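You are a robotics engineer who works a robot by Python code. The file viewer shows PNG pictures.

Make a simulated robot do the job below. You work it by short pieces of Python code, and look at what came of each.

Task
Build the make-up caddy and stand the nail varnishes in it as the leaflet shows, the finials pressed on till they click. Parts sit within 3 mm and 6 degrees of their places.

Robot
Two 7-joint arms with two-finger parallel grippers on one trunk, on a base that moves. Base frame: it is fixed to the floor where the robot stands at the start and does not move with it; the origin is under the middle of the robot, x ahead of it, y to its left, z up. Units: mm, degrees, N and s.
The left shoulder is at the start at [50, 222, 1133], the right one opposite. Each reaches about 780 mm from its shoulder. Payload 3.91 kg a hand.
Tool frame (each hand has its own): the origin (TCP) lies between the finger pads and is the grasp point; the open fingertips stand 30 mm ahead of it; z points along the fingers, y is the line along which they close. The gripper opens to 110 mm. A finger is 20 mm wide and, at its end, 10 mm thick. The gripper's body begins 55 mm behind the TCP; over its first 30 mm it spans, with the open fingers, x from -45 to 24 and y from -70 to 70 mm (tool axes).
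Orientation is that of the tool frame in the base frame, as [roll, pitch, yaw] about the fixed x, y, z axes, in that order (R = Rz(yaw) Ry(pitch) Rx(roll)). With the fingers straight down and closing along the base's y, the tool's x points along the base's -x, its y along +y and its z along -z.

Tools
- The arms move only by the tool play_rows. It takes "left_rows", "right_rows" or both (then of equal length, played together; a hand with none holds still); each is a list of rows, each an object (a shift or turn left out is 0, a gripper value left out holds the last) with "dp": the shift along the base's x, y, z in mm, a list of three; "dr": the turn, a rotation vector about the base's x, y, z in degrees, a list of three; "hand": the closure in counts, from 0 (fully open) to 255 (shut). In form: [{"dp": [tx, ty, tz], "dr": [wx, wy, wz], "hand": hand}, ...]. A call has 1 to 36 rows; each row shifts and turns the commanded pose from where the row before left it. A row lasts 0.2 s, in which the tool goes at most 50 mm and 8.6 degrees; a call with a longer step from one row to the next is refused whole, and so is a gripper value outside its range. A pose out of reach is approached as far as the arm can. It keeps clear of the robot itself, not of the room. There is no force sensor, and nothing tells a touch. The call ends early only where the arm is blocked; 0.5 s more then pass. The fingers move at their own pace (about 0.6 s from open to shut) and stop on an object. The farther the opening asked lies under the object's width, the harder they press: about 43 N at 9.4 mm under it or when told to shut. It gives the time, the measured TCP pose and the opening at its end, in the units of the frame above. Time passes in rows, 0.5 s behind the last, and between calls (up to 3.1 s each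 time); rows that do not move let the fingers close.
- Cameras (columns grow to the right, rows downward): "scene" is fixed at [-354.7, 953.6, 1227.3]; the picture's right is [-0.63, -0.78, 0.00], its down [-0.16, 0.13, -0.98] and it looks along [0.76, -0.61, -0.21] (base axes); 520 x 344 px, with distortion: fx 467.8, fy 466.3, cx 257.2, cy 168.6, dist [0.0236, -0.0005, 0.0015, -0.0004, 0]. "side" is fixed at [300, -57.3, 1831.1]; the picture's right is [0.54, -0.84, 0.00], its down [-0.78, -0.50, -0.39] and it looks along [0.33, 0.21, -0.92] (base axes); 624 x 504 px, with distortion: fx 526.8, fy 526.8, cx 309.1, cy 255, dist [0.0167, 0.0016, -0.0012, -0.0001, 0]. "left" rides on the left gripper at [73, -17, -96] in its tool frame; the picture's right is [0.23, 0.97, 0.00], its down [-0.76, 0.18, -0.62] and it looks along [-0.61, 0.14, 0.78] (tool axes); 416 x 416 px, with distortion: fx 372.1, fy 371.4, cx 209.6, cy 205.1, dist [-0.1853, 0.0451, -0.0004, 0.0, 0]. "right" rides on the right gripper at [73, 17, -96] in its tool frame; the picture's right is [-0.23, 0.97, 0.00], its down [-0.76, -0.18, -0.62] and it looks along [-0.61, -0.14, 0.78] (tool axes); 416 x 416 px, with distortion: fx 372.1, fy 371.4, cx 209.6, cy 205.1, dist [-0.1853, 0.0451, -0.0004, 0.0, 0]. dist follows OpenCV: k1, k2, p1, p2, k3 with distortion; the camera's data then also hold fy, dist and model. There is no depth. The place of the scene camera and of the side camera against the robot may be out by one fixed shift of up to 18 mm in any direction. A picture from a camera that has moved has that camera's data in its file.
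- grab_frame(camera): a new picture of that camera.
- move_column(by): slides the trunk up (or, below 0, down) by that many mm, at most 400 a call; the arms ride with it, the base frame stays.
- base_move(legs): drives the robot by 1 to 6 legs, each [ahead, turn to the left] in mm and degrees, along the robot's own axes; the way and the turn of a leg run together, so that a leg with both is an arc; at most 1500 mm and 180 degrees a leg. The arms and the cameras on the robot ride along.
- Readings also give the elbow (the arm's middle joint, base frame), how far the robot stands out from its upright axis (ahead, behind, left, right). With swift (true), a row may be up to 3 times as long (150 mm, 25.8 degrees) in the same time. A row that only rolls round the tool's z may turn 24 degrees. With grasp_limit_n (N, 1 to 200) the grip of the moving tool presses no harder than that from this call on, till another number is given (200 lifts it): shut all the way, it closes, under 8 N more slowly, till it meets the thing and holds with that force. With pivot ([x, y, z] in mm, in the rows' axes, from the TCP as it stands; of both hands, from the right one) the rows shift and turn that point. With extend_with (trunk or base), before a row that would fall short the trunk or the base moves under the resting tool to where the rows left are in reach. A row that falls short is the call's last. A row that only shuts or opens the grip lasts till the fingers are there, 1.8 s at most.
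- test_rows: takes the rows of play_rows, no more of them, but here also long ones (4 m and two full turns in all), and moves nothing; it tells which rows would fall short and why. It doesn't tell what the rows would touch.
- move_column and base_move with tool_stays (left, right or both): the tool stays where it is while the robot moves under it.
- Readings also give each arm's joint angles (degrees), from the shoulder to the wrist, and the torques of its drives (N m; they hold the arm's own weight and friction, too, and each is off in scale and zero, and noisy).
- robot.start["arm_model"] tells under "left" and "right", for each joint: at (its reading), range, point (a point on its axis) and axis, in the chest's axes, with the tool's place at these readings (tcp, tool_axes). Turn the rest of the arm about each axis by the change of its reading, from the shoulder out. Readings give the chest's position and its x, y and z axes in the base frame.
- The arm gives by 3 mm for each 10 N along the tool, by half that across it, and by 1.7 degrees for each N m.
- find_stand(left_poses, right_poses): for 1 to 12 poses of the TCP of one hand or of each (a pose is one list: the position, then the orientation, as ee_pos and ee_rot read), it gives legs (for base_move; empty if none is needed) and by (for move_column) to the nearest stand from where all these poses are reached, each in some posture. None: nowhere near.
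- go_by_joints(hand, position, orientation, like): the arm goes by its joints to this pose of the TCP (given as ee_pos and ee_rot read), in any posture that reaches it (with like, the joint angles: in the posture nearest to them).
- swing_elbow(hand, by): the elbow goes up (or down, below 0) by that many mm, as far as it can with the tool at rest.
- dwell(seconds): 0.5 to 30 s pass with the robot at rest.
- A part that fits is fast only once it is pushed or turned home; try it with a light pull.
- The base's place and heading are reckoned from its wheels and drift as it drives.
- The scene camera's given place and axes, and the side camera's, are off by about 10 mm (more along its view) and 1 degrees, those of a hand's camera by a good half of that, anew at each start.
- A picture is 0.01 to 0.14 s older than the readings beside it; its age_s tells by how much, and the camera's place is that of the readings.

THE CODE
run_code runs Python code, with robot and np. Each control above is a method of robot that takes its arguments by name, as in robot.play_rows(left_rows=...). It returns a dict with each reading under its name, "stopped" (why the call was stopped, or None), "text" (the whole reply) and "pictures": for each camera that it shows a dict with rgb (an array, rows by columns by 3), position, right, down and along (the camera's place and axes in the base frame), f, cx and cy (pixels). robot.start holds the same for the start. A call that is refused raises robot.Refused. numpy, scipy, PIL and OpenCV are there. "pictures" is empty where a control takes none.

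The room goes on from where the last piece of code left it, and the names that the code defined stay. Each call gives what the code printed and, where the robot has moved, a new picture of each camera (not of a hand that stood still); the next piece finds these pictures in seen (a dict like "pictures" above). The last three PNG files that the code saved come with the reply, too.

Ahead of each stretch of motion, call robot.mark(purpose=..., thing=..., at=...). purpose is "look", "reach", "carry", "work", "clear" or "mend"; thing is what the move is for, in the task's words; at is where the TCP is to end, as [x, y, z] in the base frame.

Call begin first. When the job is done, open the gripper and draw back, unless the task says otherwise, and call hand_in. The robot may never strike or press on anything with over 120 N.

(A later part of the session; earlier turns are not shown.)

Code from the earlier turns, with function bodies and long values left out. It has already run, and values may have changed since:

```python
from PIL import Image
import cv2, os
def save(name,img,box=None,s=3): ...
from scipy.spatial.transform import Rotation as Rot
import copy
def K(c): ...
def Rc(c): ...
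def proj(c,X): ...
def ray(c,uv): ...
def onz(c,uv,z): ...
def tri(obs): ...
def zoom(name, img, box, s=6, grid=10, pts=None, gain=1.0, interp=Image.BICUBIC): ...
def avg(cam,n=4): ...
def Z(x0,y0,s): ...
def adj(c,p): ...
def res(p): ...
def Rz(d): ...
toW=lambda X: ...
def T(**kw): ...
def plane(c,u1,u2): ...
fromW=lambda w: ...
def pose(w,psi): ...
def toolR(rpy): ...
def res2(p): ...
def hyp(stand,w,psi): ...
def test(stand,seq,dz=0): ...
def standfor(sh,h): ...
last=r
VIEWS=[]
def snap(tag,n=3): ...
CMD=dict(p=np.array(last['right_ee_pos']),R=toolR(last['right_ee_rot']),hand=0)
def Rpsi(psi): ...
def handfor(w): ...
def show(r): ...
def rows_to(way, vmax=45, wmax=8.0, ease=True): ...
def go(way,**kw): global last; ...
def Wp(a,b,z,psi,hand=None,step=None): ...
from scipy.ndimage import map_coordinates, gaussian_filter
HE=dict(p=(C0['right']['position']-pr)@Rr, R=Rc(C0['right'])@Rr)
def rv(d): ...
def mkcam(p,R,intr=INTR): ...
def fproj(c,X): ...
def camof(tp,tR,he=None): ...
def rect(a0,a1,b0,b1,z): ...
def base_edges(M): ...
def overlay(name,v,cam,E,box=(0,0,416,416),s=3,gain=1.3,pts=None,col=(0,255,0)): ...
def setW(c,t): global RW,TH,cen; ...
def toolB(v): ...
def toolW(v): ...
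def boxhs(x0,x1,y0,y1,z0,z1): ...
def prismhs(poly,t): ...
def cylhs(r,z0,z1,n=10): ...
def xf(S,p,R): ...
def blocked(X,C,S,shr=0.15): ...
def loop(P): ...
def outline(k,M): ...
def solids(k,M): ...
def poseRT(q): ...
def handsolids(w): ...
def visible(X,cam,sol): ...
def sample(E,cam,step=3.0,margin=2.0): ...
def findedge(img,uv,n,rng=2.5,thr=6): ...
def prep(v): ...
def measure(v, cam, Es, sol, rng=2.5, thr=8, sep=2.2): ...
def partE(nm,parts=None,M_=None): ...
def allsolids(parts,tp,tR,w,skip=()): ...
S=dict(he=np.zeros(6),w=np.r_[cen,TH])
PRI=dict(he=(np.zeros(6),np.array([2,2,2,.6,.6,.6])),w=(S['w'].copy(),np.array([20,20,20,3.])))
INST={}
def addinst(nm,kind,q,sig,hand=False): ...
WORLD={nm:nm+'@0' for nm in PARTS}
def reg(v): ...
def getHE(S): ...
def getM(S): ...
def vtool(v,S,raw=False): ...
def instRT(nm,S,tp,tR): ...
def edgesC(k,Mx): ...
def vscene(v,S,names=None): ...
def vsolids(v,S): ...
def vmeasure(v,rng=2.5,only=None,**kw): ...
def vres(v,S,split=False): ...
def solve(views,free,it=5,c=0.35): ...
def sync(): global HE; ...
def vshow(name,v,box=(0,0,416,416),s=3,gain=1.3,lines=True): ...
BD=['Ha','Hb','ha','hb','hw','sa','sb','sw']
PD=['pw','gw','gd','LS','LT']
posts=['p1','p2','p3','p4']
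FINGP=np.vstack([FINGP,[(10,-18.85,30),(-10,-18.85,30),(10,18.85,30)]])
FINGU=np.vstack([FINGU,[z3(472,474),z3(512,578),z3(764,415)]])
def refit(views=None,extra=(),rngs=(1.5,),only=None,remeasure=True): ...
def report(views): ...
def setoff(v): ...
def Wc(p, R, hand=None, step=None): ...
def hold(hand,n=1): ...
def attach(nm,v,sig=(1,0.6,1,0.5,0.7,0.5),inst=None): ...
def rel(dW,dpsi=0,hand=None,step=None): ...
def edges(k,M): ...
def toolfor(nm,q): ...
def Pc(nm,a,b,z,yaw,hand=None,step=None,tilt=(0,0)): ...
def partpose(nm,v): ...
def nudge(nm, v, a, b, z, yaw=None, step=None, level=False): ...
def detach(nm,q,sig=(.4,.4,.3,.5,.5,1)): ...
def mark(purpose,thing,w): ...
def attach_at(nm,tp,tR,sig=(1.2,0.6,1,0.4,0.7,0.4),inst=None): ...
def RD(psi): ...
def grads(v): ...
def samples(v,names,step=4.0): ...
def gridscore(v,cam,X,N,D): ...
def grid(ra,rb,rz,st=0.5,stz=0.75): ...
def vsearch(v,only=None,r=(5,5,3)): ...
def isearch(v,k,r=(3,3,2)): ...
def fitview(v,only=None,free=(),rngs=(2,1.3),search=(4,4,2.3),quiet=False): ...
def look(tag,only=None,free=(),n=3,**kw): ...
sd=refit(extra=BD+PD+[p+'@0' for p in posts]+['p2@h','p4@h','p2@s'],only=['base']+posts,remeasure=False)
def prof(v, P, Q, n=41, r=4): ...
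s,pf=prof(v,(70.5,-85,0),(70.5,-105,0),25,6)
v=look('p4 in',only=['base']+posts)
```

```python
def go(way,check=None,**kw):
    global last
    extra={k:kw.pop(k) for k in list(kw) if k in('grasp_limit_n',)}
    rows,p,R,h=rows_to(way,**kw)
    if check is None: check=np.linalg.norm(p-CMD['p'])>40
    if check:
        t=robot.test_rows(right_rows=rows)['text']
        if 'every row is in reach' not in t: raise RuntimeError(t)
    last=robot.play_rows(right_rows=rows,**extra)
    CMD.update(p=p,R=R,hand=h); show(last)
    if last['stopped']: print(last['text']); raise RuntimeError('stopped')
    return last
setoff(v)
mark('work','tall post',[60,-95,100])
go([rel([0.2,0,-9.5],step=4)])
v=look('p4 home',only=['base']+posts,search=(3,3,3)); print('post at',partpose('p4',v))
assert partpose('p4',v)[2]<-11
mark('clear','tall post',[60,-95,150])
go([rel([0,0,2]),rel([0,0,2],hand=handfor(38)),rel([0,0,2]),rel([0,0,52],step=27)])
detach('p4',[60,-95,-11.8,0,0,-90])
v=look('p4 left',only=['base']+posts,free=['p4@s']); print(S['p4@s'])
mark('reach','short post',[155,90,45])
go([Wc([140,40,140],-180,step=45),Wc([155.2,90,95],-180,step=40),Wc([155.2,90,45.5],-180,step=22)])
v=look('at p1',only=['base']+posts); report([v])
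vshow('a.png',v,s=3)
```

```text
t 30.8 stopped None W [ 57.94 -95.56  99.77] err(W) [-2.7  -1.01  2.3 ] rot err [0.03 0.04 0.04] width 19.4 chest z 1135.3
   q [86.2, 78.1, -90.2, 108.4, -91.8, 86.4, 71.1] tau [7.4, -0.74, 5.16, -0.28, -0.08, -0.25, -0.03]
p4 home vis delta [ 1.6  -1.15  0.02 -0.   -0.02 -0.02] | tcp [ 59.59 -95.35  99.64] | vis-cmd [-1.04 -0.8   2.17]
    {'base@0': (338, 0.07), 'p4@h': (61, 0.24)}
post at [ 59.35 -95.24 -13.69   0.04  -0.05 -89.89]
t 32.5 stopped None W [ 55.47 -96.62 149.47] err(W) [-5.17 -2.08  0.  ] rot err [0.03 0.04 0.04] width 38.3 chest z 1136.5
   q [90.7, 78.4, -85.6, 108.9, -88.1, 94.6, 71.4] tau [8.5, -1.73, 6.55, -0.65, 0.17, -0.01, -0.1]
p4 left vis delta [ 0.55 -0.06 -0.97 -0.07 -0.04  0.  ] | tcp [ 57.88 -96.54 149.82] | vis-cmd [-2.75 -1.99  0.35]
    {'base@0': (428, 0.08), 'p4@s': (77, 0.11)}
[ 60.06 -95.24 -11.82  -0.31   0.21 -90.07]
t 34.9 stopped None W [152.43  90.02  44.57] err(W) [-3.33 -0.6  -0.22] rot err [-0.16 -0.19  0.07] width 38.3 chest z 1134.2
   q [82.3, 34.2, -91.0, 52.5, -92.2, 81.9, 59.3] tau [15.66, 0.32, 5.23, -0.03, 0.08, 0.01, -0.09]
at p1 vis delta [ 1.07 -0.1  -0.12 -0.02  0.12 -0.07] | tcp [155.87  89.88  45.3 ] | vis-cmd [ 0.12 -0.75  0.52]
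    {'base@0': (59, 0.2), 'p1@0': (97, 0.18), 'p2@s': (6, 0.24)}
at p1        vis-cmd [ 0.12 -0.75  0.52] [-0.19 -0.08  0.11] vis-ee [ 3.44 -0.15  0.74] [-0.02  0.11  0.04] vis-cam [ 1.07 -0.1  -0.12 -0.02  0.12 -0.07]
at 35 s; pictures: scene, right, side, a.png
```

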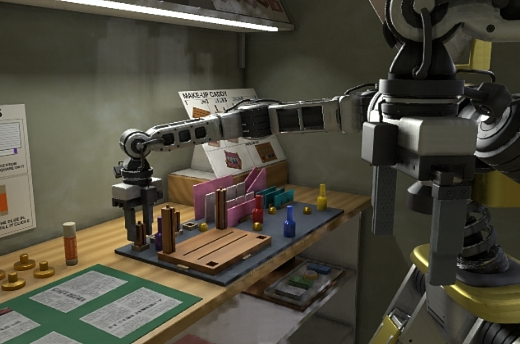

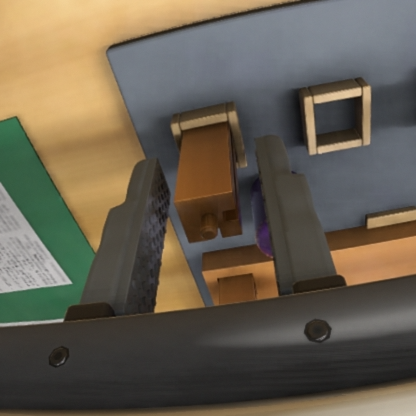

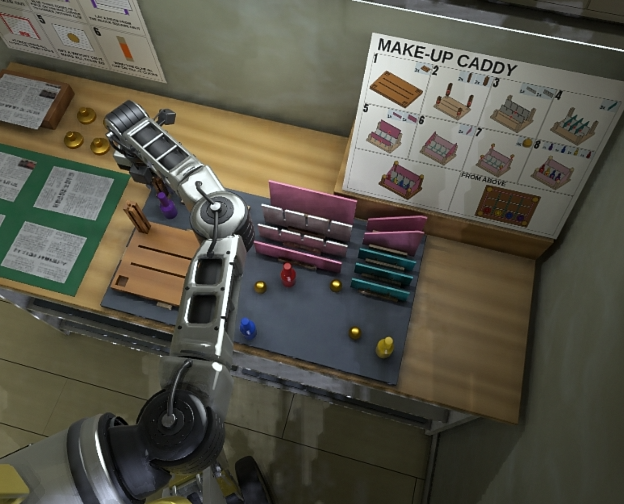

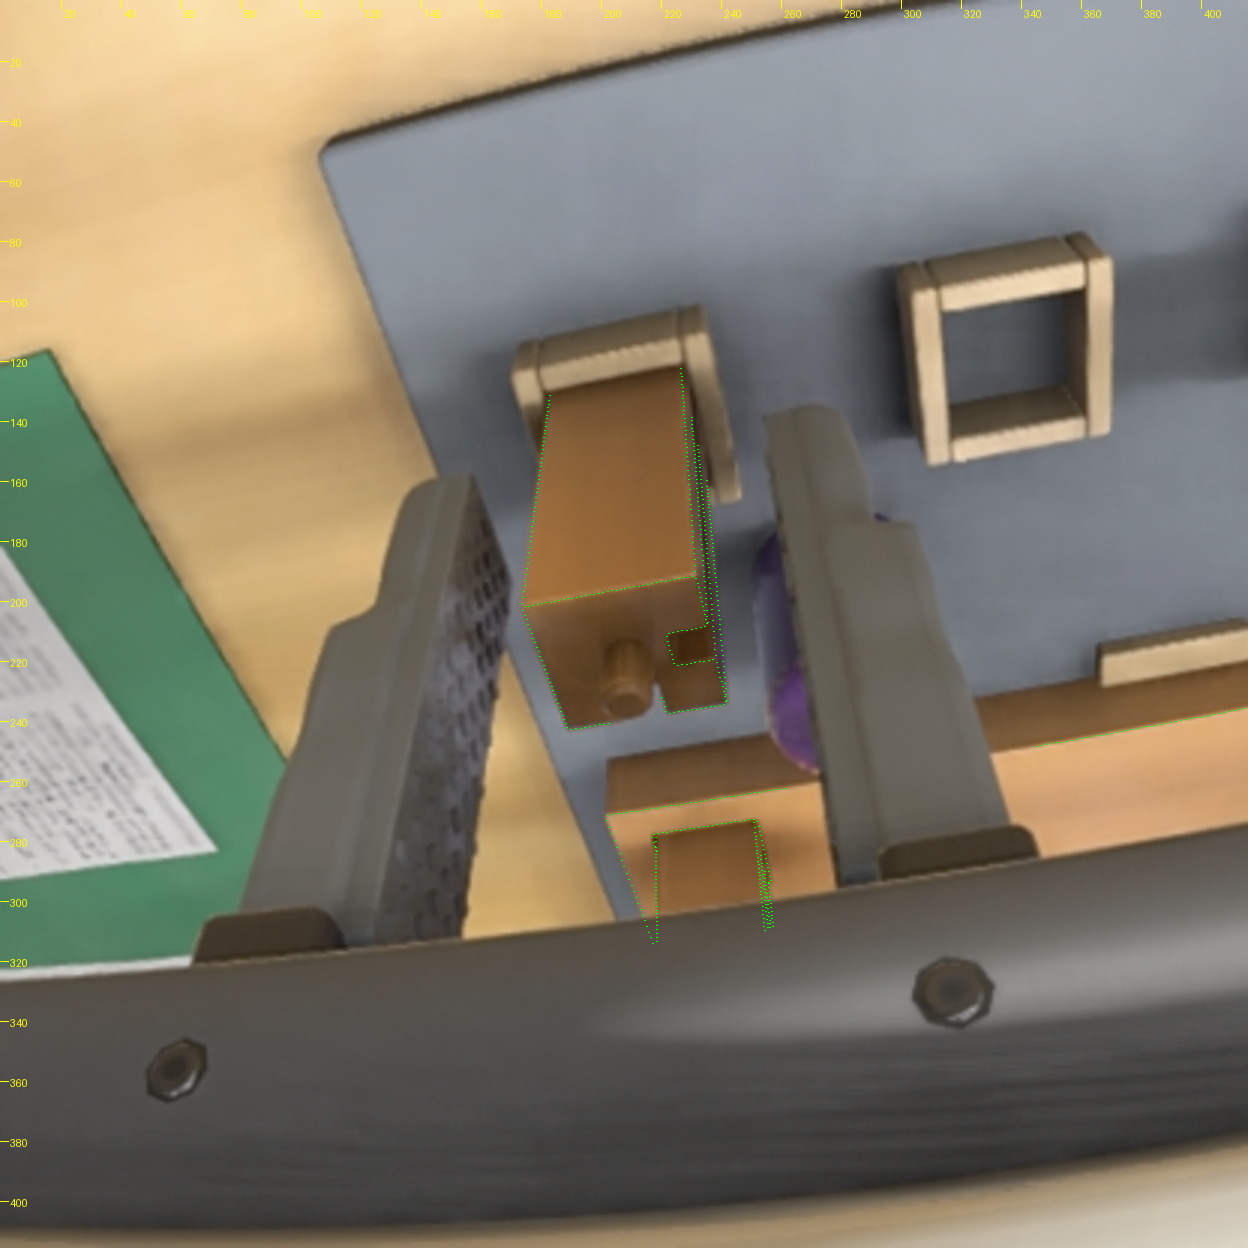

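```python
def handsolids(w):
    S_=[boxhs(-45,27,-90,90,-90,-54.5)]
    for s in(1,-1):
        y0,y1=sorted((s*(w/2-1.2),s*(w/2+12.5))); S_.append(boxhs(-11.7,12.2,y0,y1,-60,31.5))
        y0,y1=sorted((s*(w/2-1.2),s*(w/2+19))); S_.append(boxhs(-12,12.5,y0,y1,-60,8))
    return S_
YC=0.4
def attach(nm,v,sig=(0.8,0.4,0.25,0.3,0.5,0.3),inst=None,corr=(0,0,0)):
    tp,tR=vtool(v,S); tp=tp+np.array(corr,float); src=WORLD[nm]; p,R=poseRT(S[src])
    q=np.r_[tR.T@(p-tp),Rot.from_matrix(tR.T@R).as_euler('xyz',degrees=True)]
    print('seen in hand',q); q[1]=YC
    k=inst or nm+'@h'; addinst(k,INST[src]['kind'],q,sig,hand=True); WORLD[nm]=k; return k
S['p4@h'][:3]=[0.6,0.35,111.6]
setoff(v)
go(hold(handfor(8)))
attach('p1',v)
mark('carry','short post',[-60,95,51])
go([rel([0,0,22],step=22),rel([-8,10,38])])
v=look('p1 lifted',only=['base']+posts,free=['p1@h']); print(S['p1@h'])
go([Pc('p1',105,145,24,22),Pc('p1',20,150,24,55),Pc('p1',-52,105,18,84),Pc('p1',-60,95,6,90,step=16)])
v=look('p1 hover',only=['base']+posts); print('post at',partpose('p1',v))
vshow('a.png',v,s=3); vshow('b.png',VIEWS[-2],(140,80,290,260),6)
```

```text
t 35.4 stopped None W [152.49  89.9   44.67] err(W) [-3.26 -0.73 -0.12] rot err [-0.16 -0.19  0.07] width 19.3 chest z 1134.2
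   q [82.3, 34.2, -91.0, 52.5, -92.2, 81.9, 59.4] tau [15.28, -0.49, 5.39, -0.01, 0.12, 0.02, -0.09]
seen in hand [  -0.9    -0.44   62.94 -179.77   -0.12   -0.04]
t 36.3 stopped None W [144.91  97.75  81.27] err(W) [-2.85 -2.88 -1.52] rot err [-0.16 -0.19  0.07] width 19.3 chest z 1134.2
   q [85.9, 34.4, -90.2, 55.3, -91.7, 86.0, 61.8] tau [15.54, -1.56, 5.55, -0.56, 0.11, 0.0, -0.13]
p1 lifted vis delta [ 0.2  -1.45 -0.13 -0.03  0.01  0.04] | tcp [146.77  99.3   81.29] | vis-cmd [-0.99 -1.33 -1.5 ]
    {'base@0': (97, 0.07), 'p1@h': (51, 0.24)}
[  -1.55   -0.03   62.93 -179.88   -0.53   -0.07]
t 39.5 stopped None W [-61.4   96.53  68.17] err(W) [-1.18 -0.19 -0.26] rot err [ 0.18 -0.15  0.15] width 19.3 chest z 1137.5
   q [84.6, 42.6, -93.8, 107.0, -96.5, 83.3, 15.7] tau [12.26, -0.56, 6.29, 0.0, 0.07, -0.07, -0.16]
p1 hover vis delta [ 0.18  0.3  -1.44  0.03 -0.   -0.07] | tcp [-61.02  97.49  67.99] | vis-cmd [-0.79  0.77 -0.43]
    {'base@0': (262, 0.09), 'p1@h': (32, 0.53)}
post at [-60.76  96.72   5.04  -0.13  -0.18  90.02]
at 40 s; pictures: scene, right, side, a.png, b.png
```

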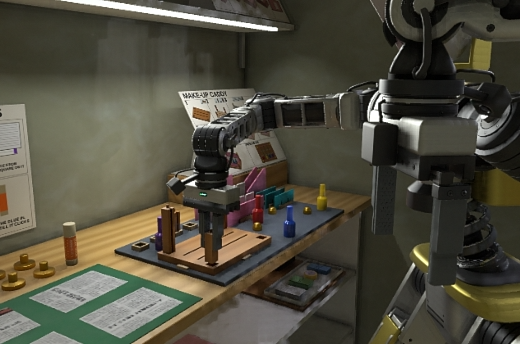

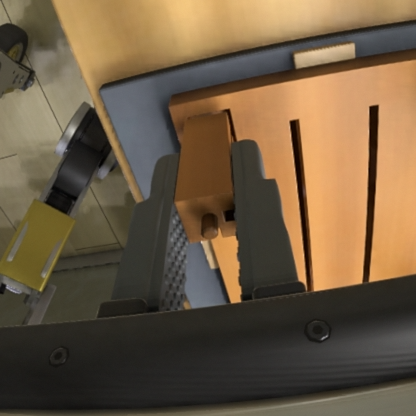

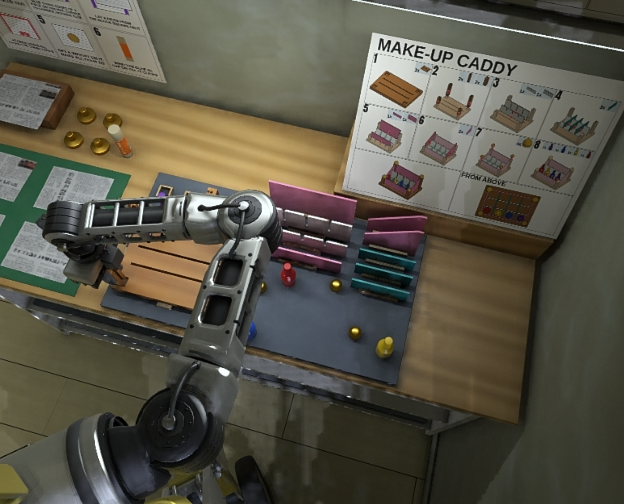

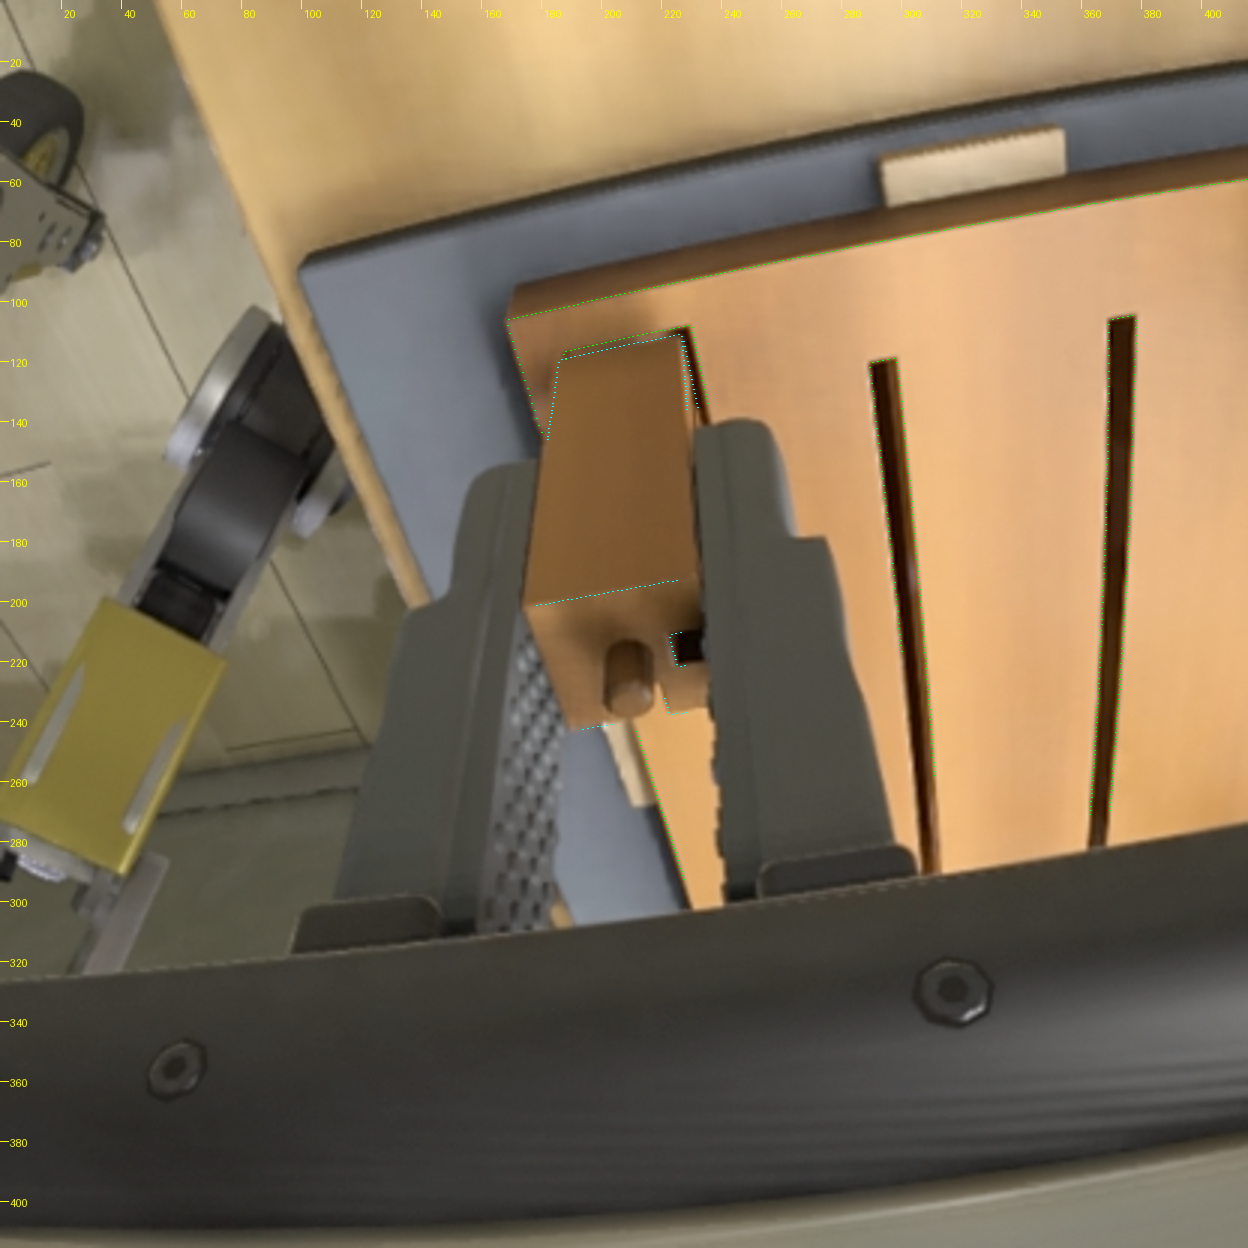

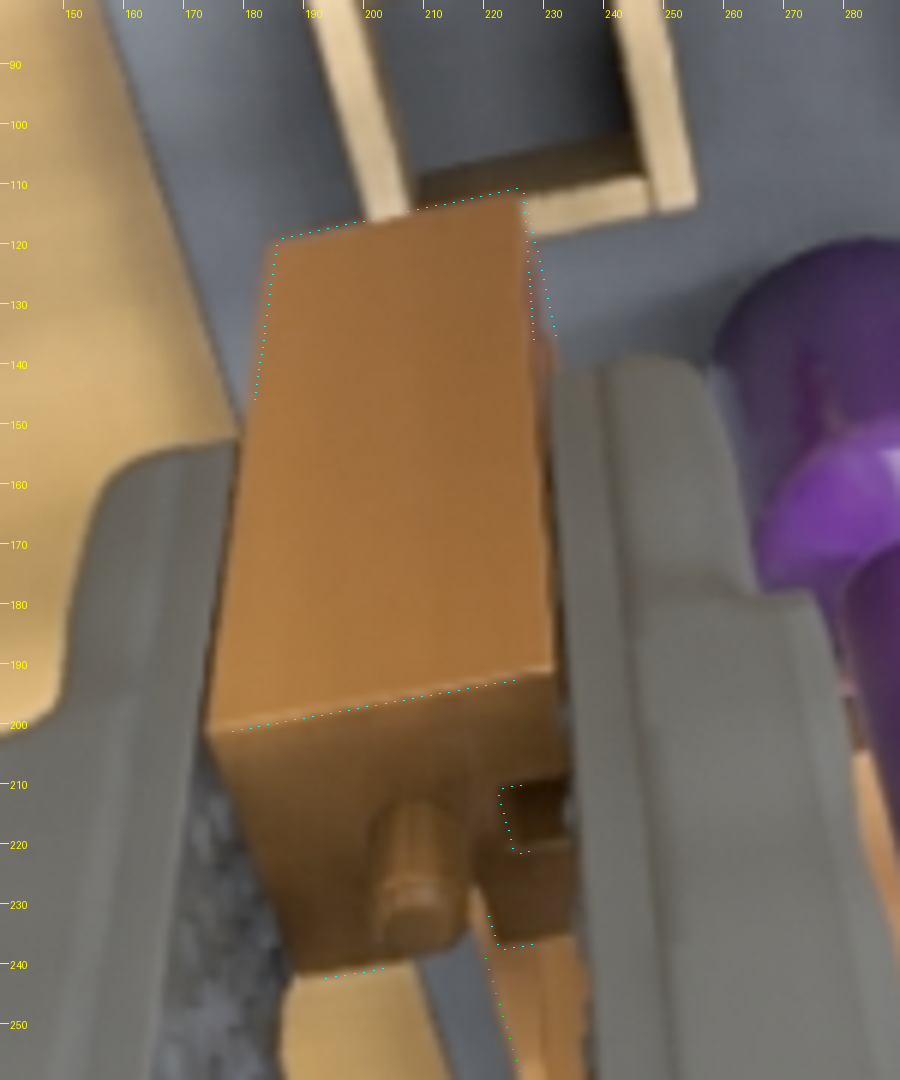

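```python
PRI['p1@h'][0][1]=0; PRI['p1@h'][1][:3]=[1,1,0.4]
S['p1@h'][1]-=0.35
for u in VIEWS[-2:]: vmeasure(u,1.5,['base']+posts,thr=5)
for u in VIEWS:
    for k in ('p4@h',):
        if k in u['m'] and u['tag']!='p4 low': u['m'].pop(k)
HELD=['p2@h','p4@h','p1@h']
for k in HELD: PRI[k][0][:3]=S[k][:3]; PRI[k][1][:3]=[2,1.5,1.0]
sd=refit(extra=BD+PD+[p+'@0' for p in posts]+HELD+['p2@s','p4@s'],remeasure=False)
print(HE['p'],S['he'],sd['he'],S['w']); print({k:S[k].round(2).tolist() for k in HELD+PD+BD+['p1@0']})
report(VIEWS[-8:]); print((fproj(camof(np.zeros(3),np.eye(3)),FINGP)-FINGU).round(1).tolist())
fitview(v,['base']+posts,search=None); print(partpose('p1',v))
vshow('a.png',v,(150,40,410,300),5); vshow('b.png',VIEWS[-2],(140,80,290,260),6)
```

```text
[ 81.96  20.23 -97.79] [ 1.78  1.06 -1.02  0.13 -0.3   0.09] [0.27 0.27 0.47 0.05 0.06 0.09] [467.53 397.06 823.99  18.75]
{'p2@h': [0.25, 0.83, 110.58, 180.19, 0.33, 179.46], 'p4@h': [0.67, 0.56, 111.88, 180.05, 0.21, 89.77], 'p1@h': [-1.69, -0.34, 63.26, -179.65, -0.41, -0.02], 'pw': [9.84], 'gw': [2.5], 'gd': [4.86], 'LS': [63.33], 'LT': [113.29], 'Ha': [77.94], 'Hb': [112.94], 'ha': [59.99], 'hb': [95.04], 'hw': [10.5], 'sa': [20.01], 'sb': [92.81], 'sw': [2.29], 'p1@0': [155.13, 90.04, -17.5, 0.01, -0.16, 0.07]}
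p4 hover     vis-cmd [-1.18  0.23  1.43] [0.07 0.02 0.01] vis-ee [ 1.05  0.95 -0.4 ] [-0.07 -0.02 -0.1 ] vis-cam [ 0.59 -0.57 -0.31  0.02 -0.02  0.08]
p4 low       vis-cmd [-1.07  0.12  1.92] [-0.01  0.02 -0.07] vis-ee [0.97 0.46 0.32] [ 0.06 -0.12 -0.01] vis-cam [-0.22 -0.49 -0.59 -0.01 -0.02 -0.05]
p4 in        vis-cmd [-1.26 -0.07  0.89] [0.05 0.12 0.11] vis-ee [ 0.67  0.82 -0.41] [ 0.02 -0.02  0.07] vis-cam [ 0.46 -0.21 -0.25 -0.   -0.02  0.  ]
p4 home      vis-cmd [-1.74 -0.25  2.36] [ 0.04 -0.03  0.09] vis-ee [0.96 0.77 0.06] [ 0.01 -0.07  0.04] vis-cam [ 0.91 -0.6   0.21  0.01 -0.01 -0.01]
p4 left      vis-cmd [-3.43 -1.44  0.48] [ 0.13 -0.1   0.06] vis-ee [1.74 0.63 0.48] [ 0.1  -0.14  0.01] vis-cam [-0.13  0.48 -0.84 -0.05 -0.03  0.01]
at p1        vis-cmd [-0.78 -0.21  0.81] [-0.17 -0.14  0.13] vis-ee [2.55 0.39 1.03] [-0.    0.05  0.06] vis-cam [ 0.18  0.43  0.17 -0.    0.05 -0.05]
p1 lifted    vis-cmd [-1.53 -0.96 -1.16] [-0.14 -0.12 -0.04] vis-ee [1.32 1.92 0.36] [ 0.03  0.07 -0.11] vis-cam [-0.34 -1.08  0.21 -0.02  0.01  0.03]
p1 hover     vis-cmd [-1.36  0.6  -0.35] [-0.01 -0.2   0.13] vis-ee [-0.18  0.79 -0.09] [-0.19 -0.04 -0.02] vis-cam [-0.39  0.13 -1.35  0.02  0.01 -0.07]
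[[-2.5, 0.2], [-2.4, 0.3], [0.5, -0.2], [1.1, 2.0], [1.2, -0.7], [1.9, 2.9], [-3.6, 0.7]]
p1 hover vis delta [-0.4   0.14 -1.34  0.02  0.01 -0.07] | tcp [-61.22  97.06  67.23] | vis-cmd [-1.37  0.61 -0.34]
    {'base@0': (265, 0.08), 'p1@h': (33, 0.34)}
[-61.29  96.15   3.96   0.1   -0.3   89.95]
at 40 s; pictures: a.png, b.png
```

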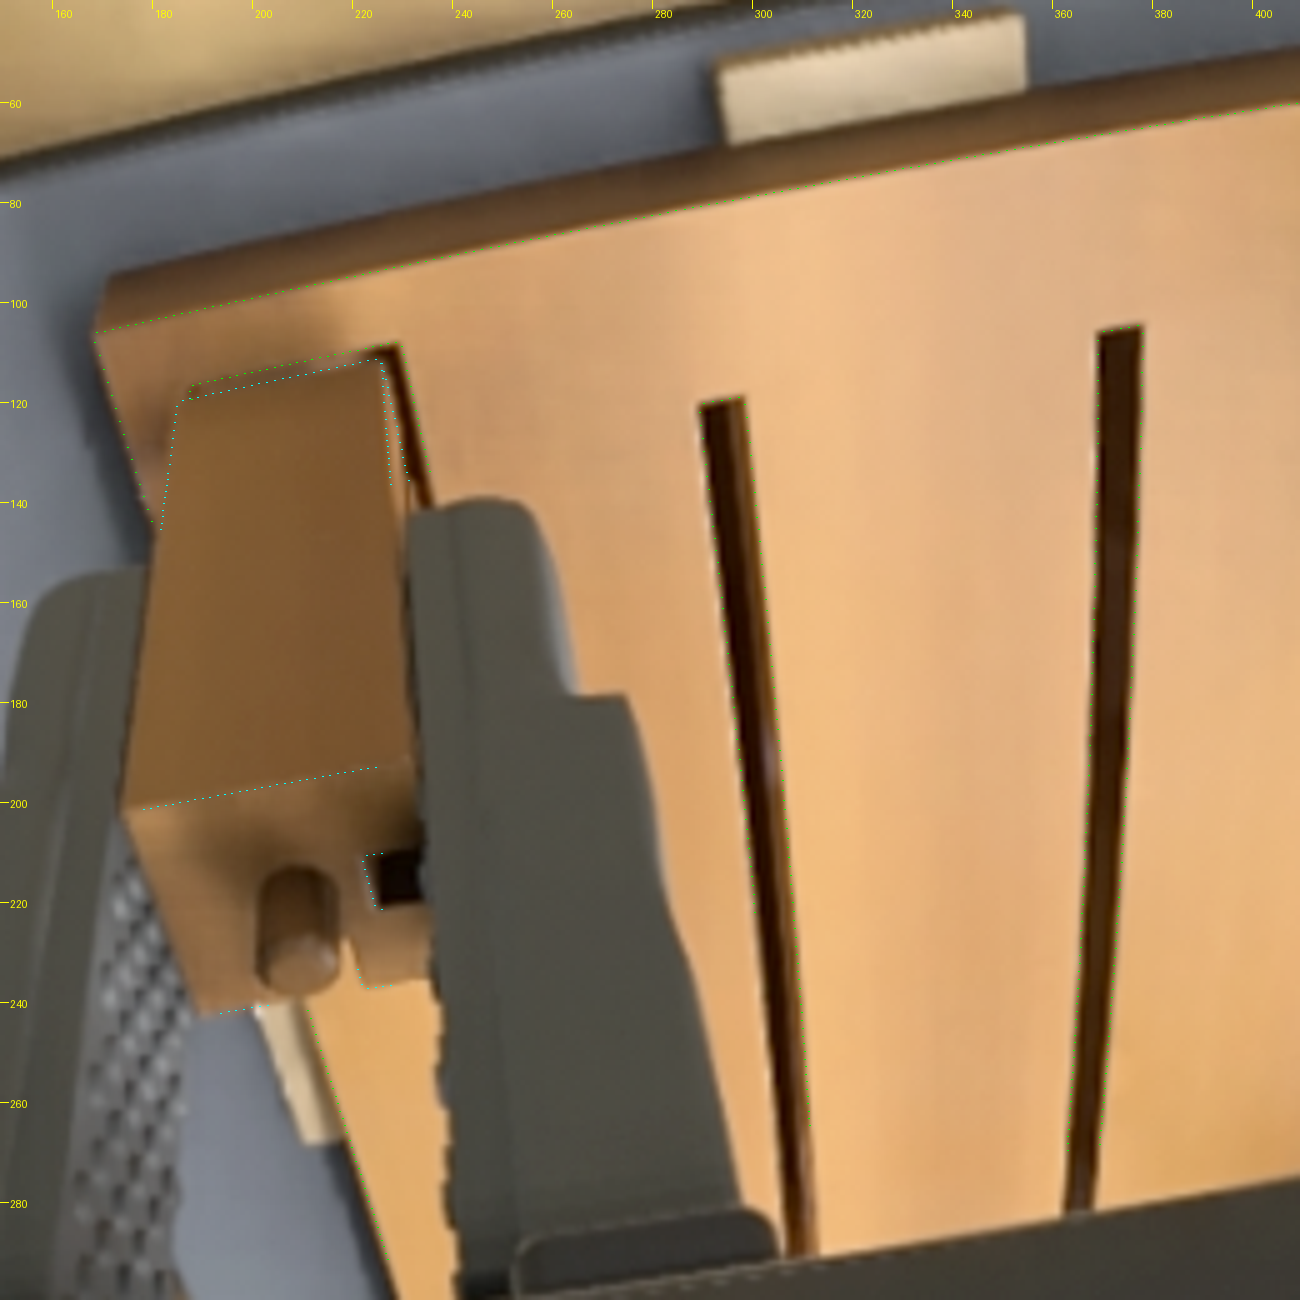

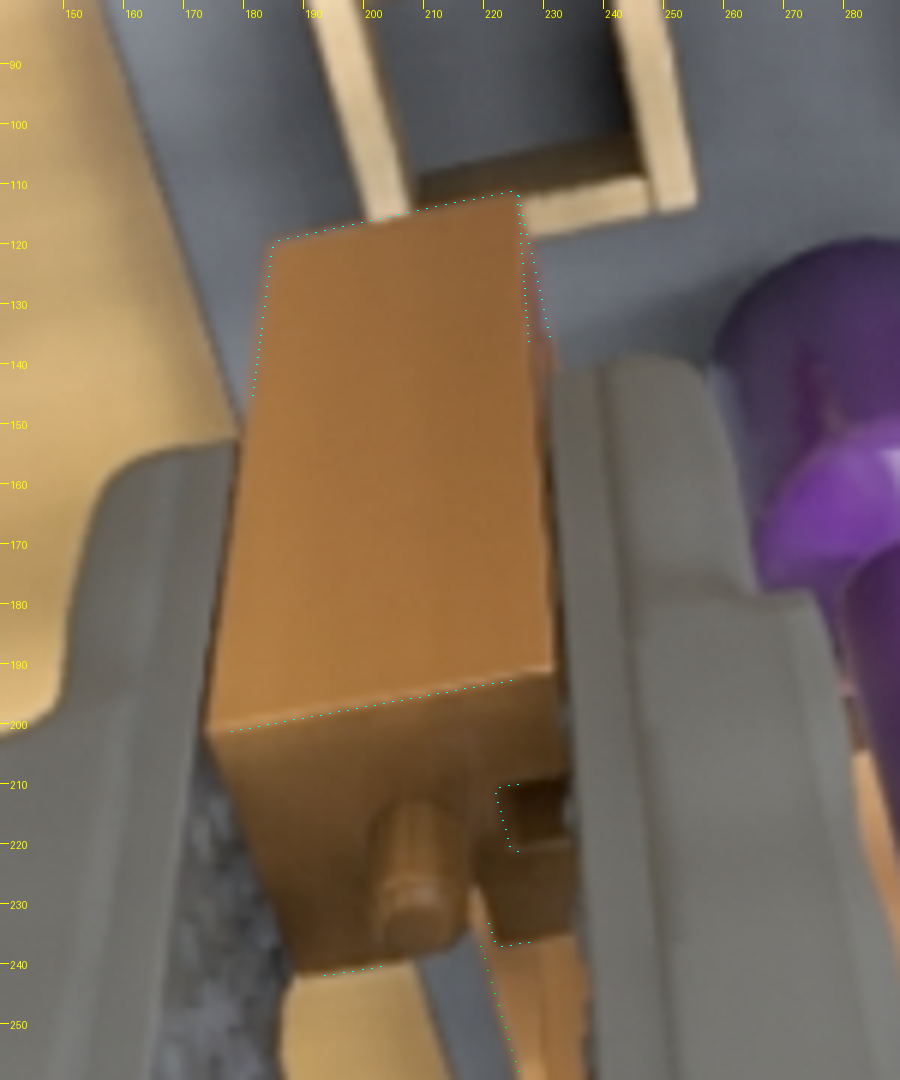

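```python
from scipy.ndimage import gaussian_filter1d
GAM=2.2
def findedge(img,uv,n,rng=2.5,thr=6):
    s=np.arange(-rng-2,rng+2.01,0.25); tg=np.c_[-n[:,1],n[:,0]]
    prof=0;profl=0
    lin=(img/255.)**GAM
    for o in(-1,0,1):
        P=(uv[:,None,:]+s[None,:,None]*n[:,None,:]+o*tg[:,None,:]).astype(np.float32)
        prof=prof+cv2.remap(img,P[...,0],P[...,1],cv2.INTER_LINEAR,borderMode=cv2.BORDER_REPLICATE)/3
        profl=profl+cv2.remap(lin,P[...,0],P[...,1],cv2.INTER_LINEAR,borderMode=cv2.BORDER_REPLICATE)/3
    g=np.linalg.norm(prof[:,4:]-prof[:,:-4],axis=2); gl=np.linalg.norm(profl[:,4:]-profl[:,:-4],axis=2); ss=s[2:-2]
    g=gaussian_filter1d(g,1.5,axis=1,mode='nearest'); gl=gaussian_filter1d(gl,1.5,axis=1,mode='nearest')
    pk=(gl[:,1:-1]>=gl[:,:-2])&(gl[:,1:-1]>gl[:,2:])&(np.abs(ss[1:-1])<=rng+.3)
    sc_=np.where(pk,np.sqrt(g[:,1:-1])*np.exp(-0.5*(ss[1:-1]/(rng*0.7))**2),0)
    j=sc_.argmax(1)+1; I=np.arange(len(j)); a,b,c=gl[I,j-1],gl[I,j],gl[I,j+1]
    off=ss[j]+0.25*0.5*(a-c)/np.minimum(a-2*b+c,-1e-9)
    ok=(sc_.max(1)>0)&(g[I,j]>thr)
    return off,ok,g[I,j]
S_bak=copy.deepcopy(S)
for u in VIEWS:
    if u['tag'] in('p4 hover','p4 in','p4 home','p4 gripped'): u['skip']=('p4',)
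for GAM in(1.0,2.2):
    sd=refit(extra=BD+PD+[p+'@0' for p in posts]+HELD+['p2@s','p4@s'],only=['base']+posts,rngs=(1.3,))
    allr=np.concatenate([vres(u,S) for u in VIEWS])
    print(GAM,len(allr),np.median(np.abs(allr)),np.mean(np.minimum(allr**2,.25))**.5,HE['p'],S['he'][3:]); print({k:S[k].round(2).tolist() for k in HELD+PD+BD}); print(partpose('p1',v))
```

```text
1.0 8556 0.08785247427058769 0.15966215059742173 [ 81.97  20.22 -97.8 ] [ 0.13 -0.3   0.09]
{'p2@h': [0.25, 0.83, 110.6, 180.21, 0.3, 179.49], 'p4@h': [0.67, 0.55, 111.87, 180.07, 0.21, 89.78], 'p1@h': [-1.69, -0.37, 63.27, -179.66, -0.39, -0.03], 'pw': [9.84], 'gw': [2.51], 'gd': [4.87], 'LS': [63.32], 'LT': [113.23], 'Ha': [77.94], 'Hb': [112.94], 'ha': [59.99], 'hb': [95.04], 'hw': [10.5], 'sa': [20.01], 'sb': [92.8], 'sw': [2.29]}
[-61.32  96.14   3.93   0.09  -0.32  89.95]
2.2 8541 0.08267891730332777 0.1501631522960988 [ 82.14  20.27 -97.95] [ 0.14 -0.33  0.08]
{'p2@h': [0.43, 0.92, 110.76, 180.24, 0.18, 179.5], 'p4@h': [0.52, 0.59, 111.9, 180.0, 0.3, 89.77], 'p1@h': [-1.81, -0.37, 63.27, -179.71, -0.49, -0.02], 'pw': [9.9], 'gw': [2.66], 'gd': [5.04], 'LS': [63.4], 'LT': [113.36], 'Ha': [77.85], 'Hb': [112.91], 'ha': [60.01], 'hb': [95.07], 'hw': [10.65], 'sa': [20.01], 'sb': [93.1], 'sw': [2.5]}
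[-61.39  96.05   3.86   0.06  -0.21  89.93]
at 40 s; pictures: none, as the robot has not moved
```

```python
def insert(nm,v,a,b,yaw,ztop,zin,zhome,thing,only,tol=0.75,press=2.0):
    # v: picture just above the opening. trim, enter, check, then press home
    q=partpose(nm,v); print('at',q)
    if max(abs(q[0]-a),abs(q[1]-b))>tol or q[2]>ztop+3.5:
        go([nudge(nm,v,a,b,ztop+1.8,yaw)]); v=look(nm+' low',only=only,quiet=True); q=partpose(nm,v); print('at',q)
    go([nudge(nm,v,a,b,min(q[2],ztop+1.8)-0.4,yaw),nudge(nm,v,a,b,ztop-zin,yaw,step=3.5)])
    v=look(nm+' in',only=only,search=(3,3,5),quiet=True); q=partpose(nm,v); print('in',q)
    if q[2]>ztop-zin+1.8: print('NOT IN'); return v,False
    setoff(v); mark('work',thing,toolfor(nm,[a,b,zhome,0,0,yaw])[0])
    go([nudge(nm,v,a,b,zhome-press,step=4)])
    v=look(nm+' home',only=only,search=(3,3,4),quiet=True); print('home',partpose(nm,v))
    return v,True
PB=['base']+posts
v,ok=insert('p1',v,-60,95,90,0,4,-12,'short post',PB)
vshow('a.png',v,(150,80,290,260),6)
```

```text
at [-61.39  96.05   3.86   0.06  -0.21  89.93]
t 40.0 stopped None W [-59.63  94.46  65.53] err(W) [-1.18 -0.98  0.1 ] rot err [ 0.08 -0.15  0.08] width 19.3 chest z 1137.5
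   q [84.3, 42.9, -93.9, 106.8, -96.6, 83.1, 15.4] tau [11.56, -0.18, 6.27, 0.08, 0.1, -0.05, -0.07]
at [-59.25  94.99   1.68   0.11  -0.29  89.75]
t 40.9 stopped None W [-60.07  94.71  60.93] err(W) [-0.87 -0.74  1.17] rot err [ 0.08 -0.15  0.23] width 19.3 chest z 1137.5
   q [83.8, 42.8, -94.2, 107.0, -97.3, 82.6, 15.2] tau [11.63, -0.32, 5.89, 0.63, 0.03, -0.16, -0.05]
in [-60.97  94.66  -3.49   0.11  -0.22  90.28]
t 41.7 stopped None W [-60.32  94.59  60.03] err(W) [-2.1  -1.2  10.79] rot err [ 0.08 -0.25  0.13] width 19.3 chest z 1136.0
   q [83.5, 42.7, -94.2, 106.6, -97.5, 82.4, 15.0] tau [5.8, -1.84, 1.21, -1.6, -0.81, -1.38, -0.16]
home [-60.87  94.13  -4.42   0.07  -0.29  90.28]
at 42 s; pictures: scene, right, side, a.png
```

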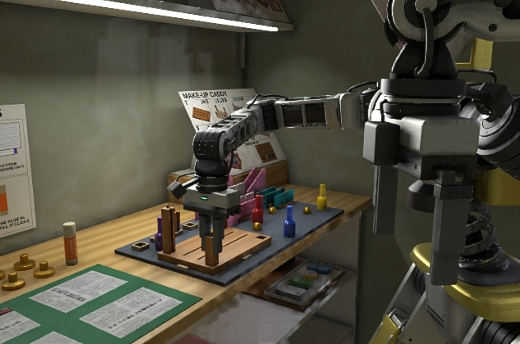

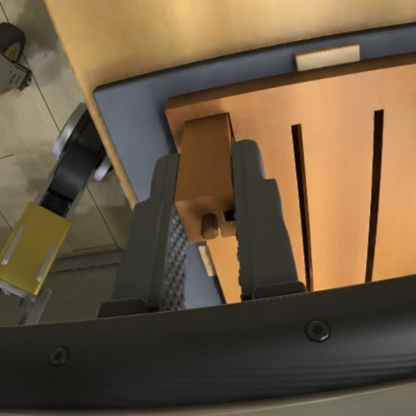

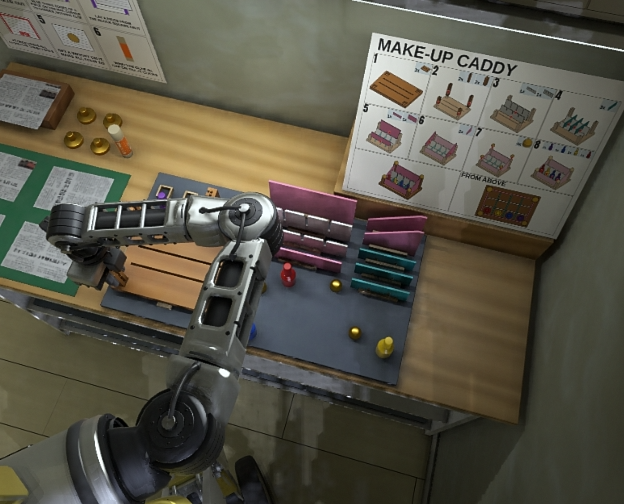

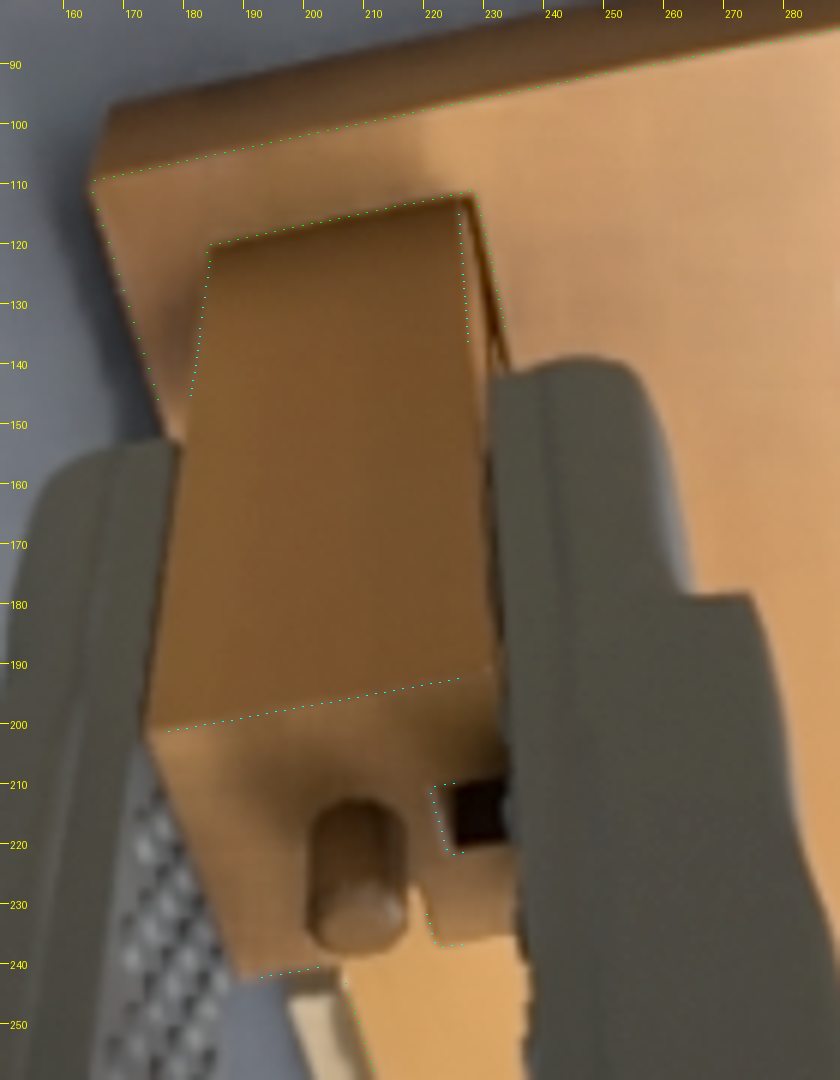

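```python
mark('mend','short post',[-60,95,62])
go([rel([0,0,11.5],step=6)])
v=look('p1 eased',only=PB); print(partpose('p1',v))
report(VIEWS[-5:])
def edgeres(v,nm):
    r=vres(v,S,True)[nm]; i=v['m'][nm][0]; E=edgesC(INST[nm]['kind'],getM(S))
    for k in np.unique(i): print('   ',k,E[k].round(1).tolist(),(i==k).sum(),np.median(r[i==k]).round(2),'slope',np.round(np.polyfit(v['m'][nm][1][i==k],r[i==k],1)[0],2) if (i==k).sum()>4 else '')
for u in (VIEWS[-4],VIEWS[-1]): print(u['tag']); edgeres(u,'base@0'); edgeres(u,'p1@h')
ims=[vshow(None,u,(160,90,250,160),8) for u in VIEWS[-4:]]
Image.fromarray(np.vstack([np.hstack(ims[:2]),np.hstack(ims[2:])])).save('a.png')
```

```text
t 42.6 stopped None W [-60.45  94.53  61.73] err(W) [-2.23 -1.26  0.99] rot err [ 0.08 -0.15  0.23] width 19.3 chest z 1133.0
   q [86.1, 42.9, -96.0, 107.1, -95.7, 81.8, 15.2] tau [11.74, -0.61, 6.68, 0.36, 0.08, -0.15, -0.13]
p1 eased vis delta [ 0.26  0.33 -0.45 -0.01  0.01  0.14] | tcp [-60.19  94.64  61.3 ] | vis-cmd [-1.98 -1.15  0.56]
    {'base@0': (260, 0.1), 'p1@h': (26, 0.32)}
[-60.38  93.72  -1.99   0.12  -0.32  90.44]
p1 hover     vis-cmd [-1.44  0.59 -0.35] [-0.01 -0.18  0.12] vis-ee [-0.26  0.78 -0.09] [-0.2  -0.03 -0.03] vis-cam [-0.47  0.12 -1.35  0.02  0.02 -0.08]
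p1 low       vis-cmd [-0.63  0.5  -0.47] [ 0.06 -0.13 -0.13] vis-ee [ 0.55  1.48 -0.56] [-0.02  0.02 -0.21] vis-cam [ 0.36  0.21 -0.74  0.01  0.01  0.04]
p1 in        vis-cmd [-1.61  0.24  0.04] [-0.01 -0.13  0.15] vis-ee [-0.74  0.98 -1.13] [-0.09  0.02 -0.08] vis-cam [ 0.61 -0.   -1.1   0.02  0.02  0.02]
p1 home      vis-cmd [-2.53 -0.71  9.62] [ 0.06 -0.17  0.15] vis-ee [-0.43  0.49 -1.16] [-0.02  0.08  0.02] vis-cam [ 0.58  0.85  0.36  0.01 -0.01 -0.03]
p1 eased     vis-cmd [-1.98 -1.15  0.56] [ 0.09 -0.12  0.32] vis-ee [ 0.25  0.11 -0.43] [0.01 0.04 0.08] vis-cam [ 0.26  0.33 -0.45 -0.01  0.01  0.14]
p1 low
    2 [[77.9, 112.9, 0.0], [-77.9, 112.9, 0.0]] 78 0.01 slope -0.28
    3 [[-77.9, 112.9, 0.0], [-77.9, -112.9, 0.0]] 24 -0.06 slope 0.13
    13 [[-49.4, 84.4, 0.0], [-49.4, 105.7, 0.0]] 1 0.03 slope 
    14 [[-49.4, 105.7, 0.0], [-70.7, 105.7, 0.0]] 13 -0.06 slope 0.29
    15 [[-70.7, 105.7, 0.0], [-70.7, 84.4, 0.0]] 1 -0.48 slope 
    21 [[22.5, -93.1, 0.0], [22.5, 93.1, 0.0]] 42 -0.04 slope 0.06
    22 [[22.5, 93.1, 0.0], [17.5, 93.1, 0.0]] 1 -0.2 slope 
    23 [[17.5, 93.1, 0.0], [17.5, -93.1, 0.0]] 42 -0.06 slope 0.1
    25 [[-17.5, -93.1, 0.0], [-17.5, 93.1, 0.0]] 33 -0.04 slope -0.28
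    26 [[-17.5, 93.1, 0.0], [-22.5, 93.1, 0.0]] 2 -0.13 slope 
    27 [[-22.5, 93.1, 0.0], [-22.5, -93.1, 0.0]] 18 -0.02 slope 0.11
    1 [[-9.9, 9.9, 63.4], [-9.9, 2.7, 63.4]] 3 -0.14 slope 
    4 [[-4.9, -2.7, 63.4], [-9.9, -2.7, 63.4]] 2 -0.12 slope 
    5 [[-9.9, -2.7, 63.4], [-9.9, -9.9, 63.4]] 1 0.2 slope 
    8 [[-2.7, -4.9, 63.4], [2.7, -4.9, 63.4]] 2 -0.24 slope 
    9 [[2.7, -4.9, 63.4], [2.7, -9.9, 63.4]] 1 -0.04 slope 
    11 [[9.9, -9.9, 63.4], [9.9, 9.9, 63.4]] 8 -0.37 slope 0.54
    12 [[9.9, 9.9, 14.0], [9.9, 9.9, 63.4]] 2 -0.22 slope 
    19 [[9.9, -9.9, 14.0], [9.9, -9.9, 63.4]] 4 0.43 slope 
    23 [[9.9, -9.9, 0.0], [9.9, 9.9, 0.0]] 3 0.01 slope 
    24 [[9.9, 9.9, 0.0], [9.9, 9.9, 14.0]] 2 -0.25 slope 
p1 eased
    2 [[77.9, 112.9, 0.0], [-77.9, 112.9, 0.0]] 77 0.02 slope -0.37
    3 [[-77.9, 112.9, 0.0], [-77.9, -112.9, 0.0]] 24 -0.1 slope 0.21
    13 [[-49.4, 84.4, 0.0], [-49.4, 105.7, 0.0]] 8 -0.06 slope -0.34
    14 [[-49.4, 105.7, 0.0], [-70.7, 105.7, 0.0]] 13 -0.08 slope 0.08
    15 [[-70.7, 105.7, 0.0], [-70.7, 84.4, 0.0]] 1 0.46 slope 
    21 [[22.5, -93.1, 0.0], [22.5, 93.1, 0.0]] 40 -0.02 slope -0.53
    22 [[22.5, 93.1, 0.0], [17.5, 93.1, 0.0]] 1 -0.03 slope 
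    23 [[17.5, 93.1, 0.0], [17.5, -93.1, 0.0]] 40 -0.1 slope -0.47
    25 [[-17.5, -93.1, 0.0], [-17.5, 93.1, 0.0]] 34 0.0 slope -0.14
    26 [[-17.5, 93.1, 0.0], [-22.5, 93.1, 0.0]] 2 -0.11 slope 
    27 [[-22.5, 93.1, 0.0], [-22.5, -93.1, 0.0]] 20 0.13 slope -0.1
    1 [[-9.9, 9.9, 63.4], [-9.9, 2.7, 63.4]] 3 0.32 slope 
    4 [[-4.9, -2.7, 63.4], [-9.9, -2.7, 63.4]] 2 -0.24 slope 
    5 [[-9.9, -2.7, 63.4], [-9.9, -9.9, 63.4]] 1 0.32 slope 
    8 [[-2.7, -4.9, 63.4], [2.7, -4.9, 63.4]] 2 -0.15 slope 
    9 [[2.7, -4.9, 63.4], [2.7, -9.9, 63.4]] 1 -0.12 slope 
    11 [[9.9, -9.9, 63.4], [9.9, 9.9, 63.4]] 8 -0.42 slope 0.49
    12 [[9.9, 9.9, 14.0], [9.9, 9.9, 63.4]] 2 -0.24 slope 
    19 [[9.9, -9.9, 14.0], [9.9, -9.9, 63.4]] 4 0.51 slope 
    24 [[9.9, 9.9, 0.0], [9.9, 9.9, 14.0]] 1 -0.19 slope 
    25 [[9.9, -9.9, 0.0], [9.9, -9.9, 14.0]] 2 0.1 slope
at 43 s; pictures: scene, side, a.png
```

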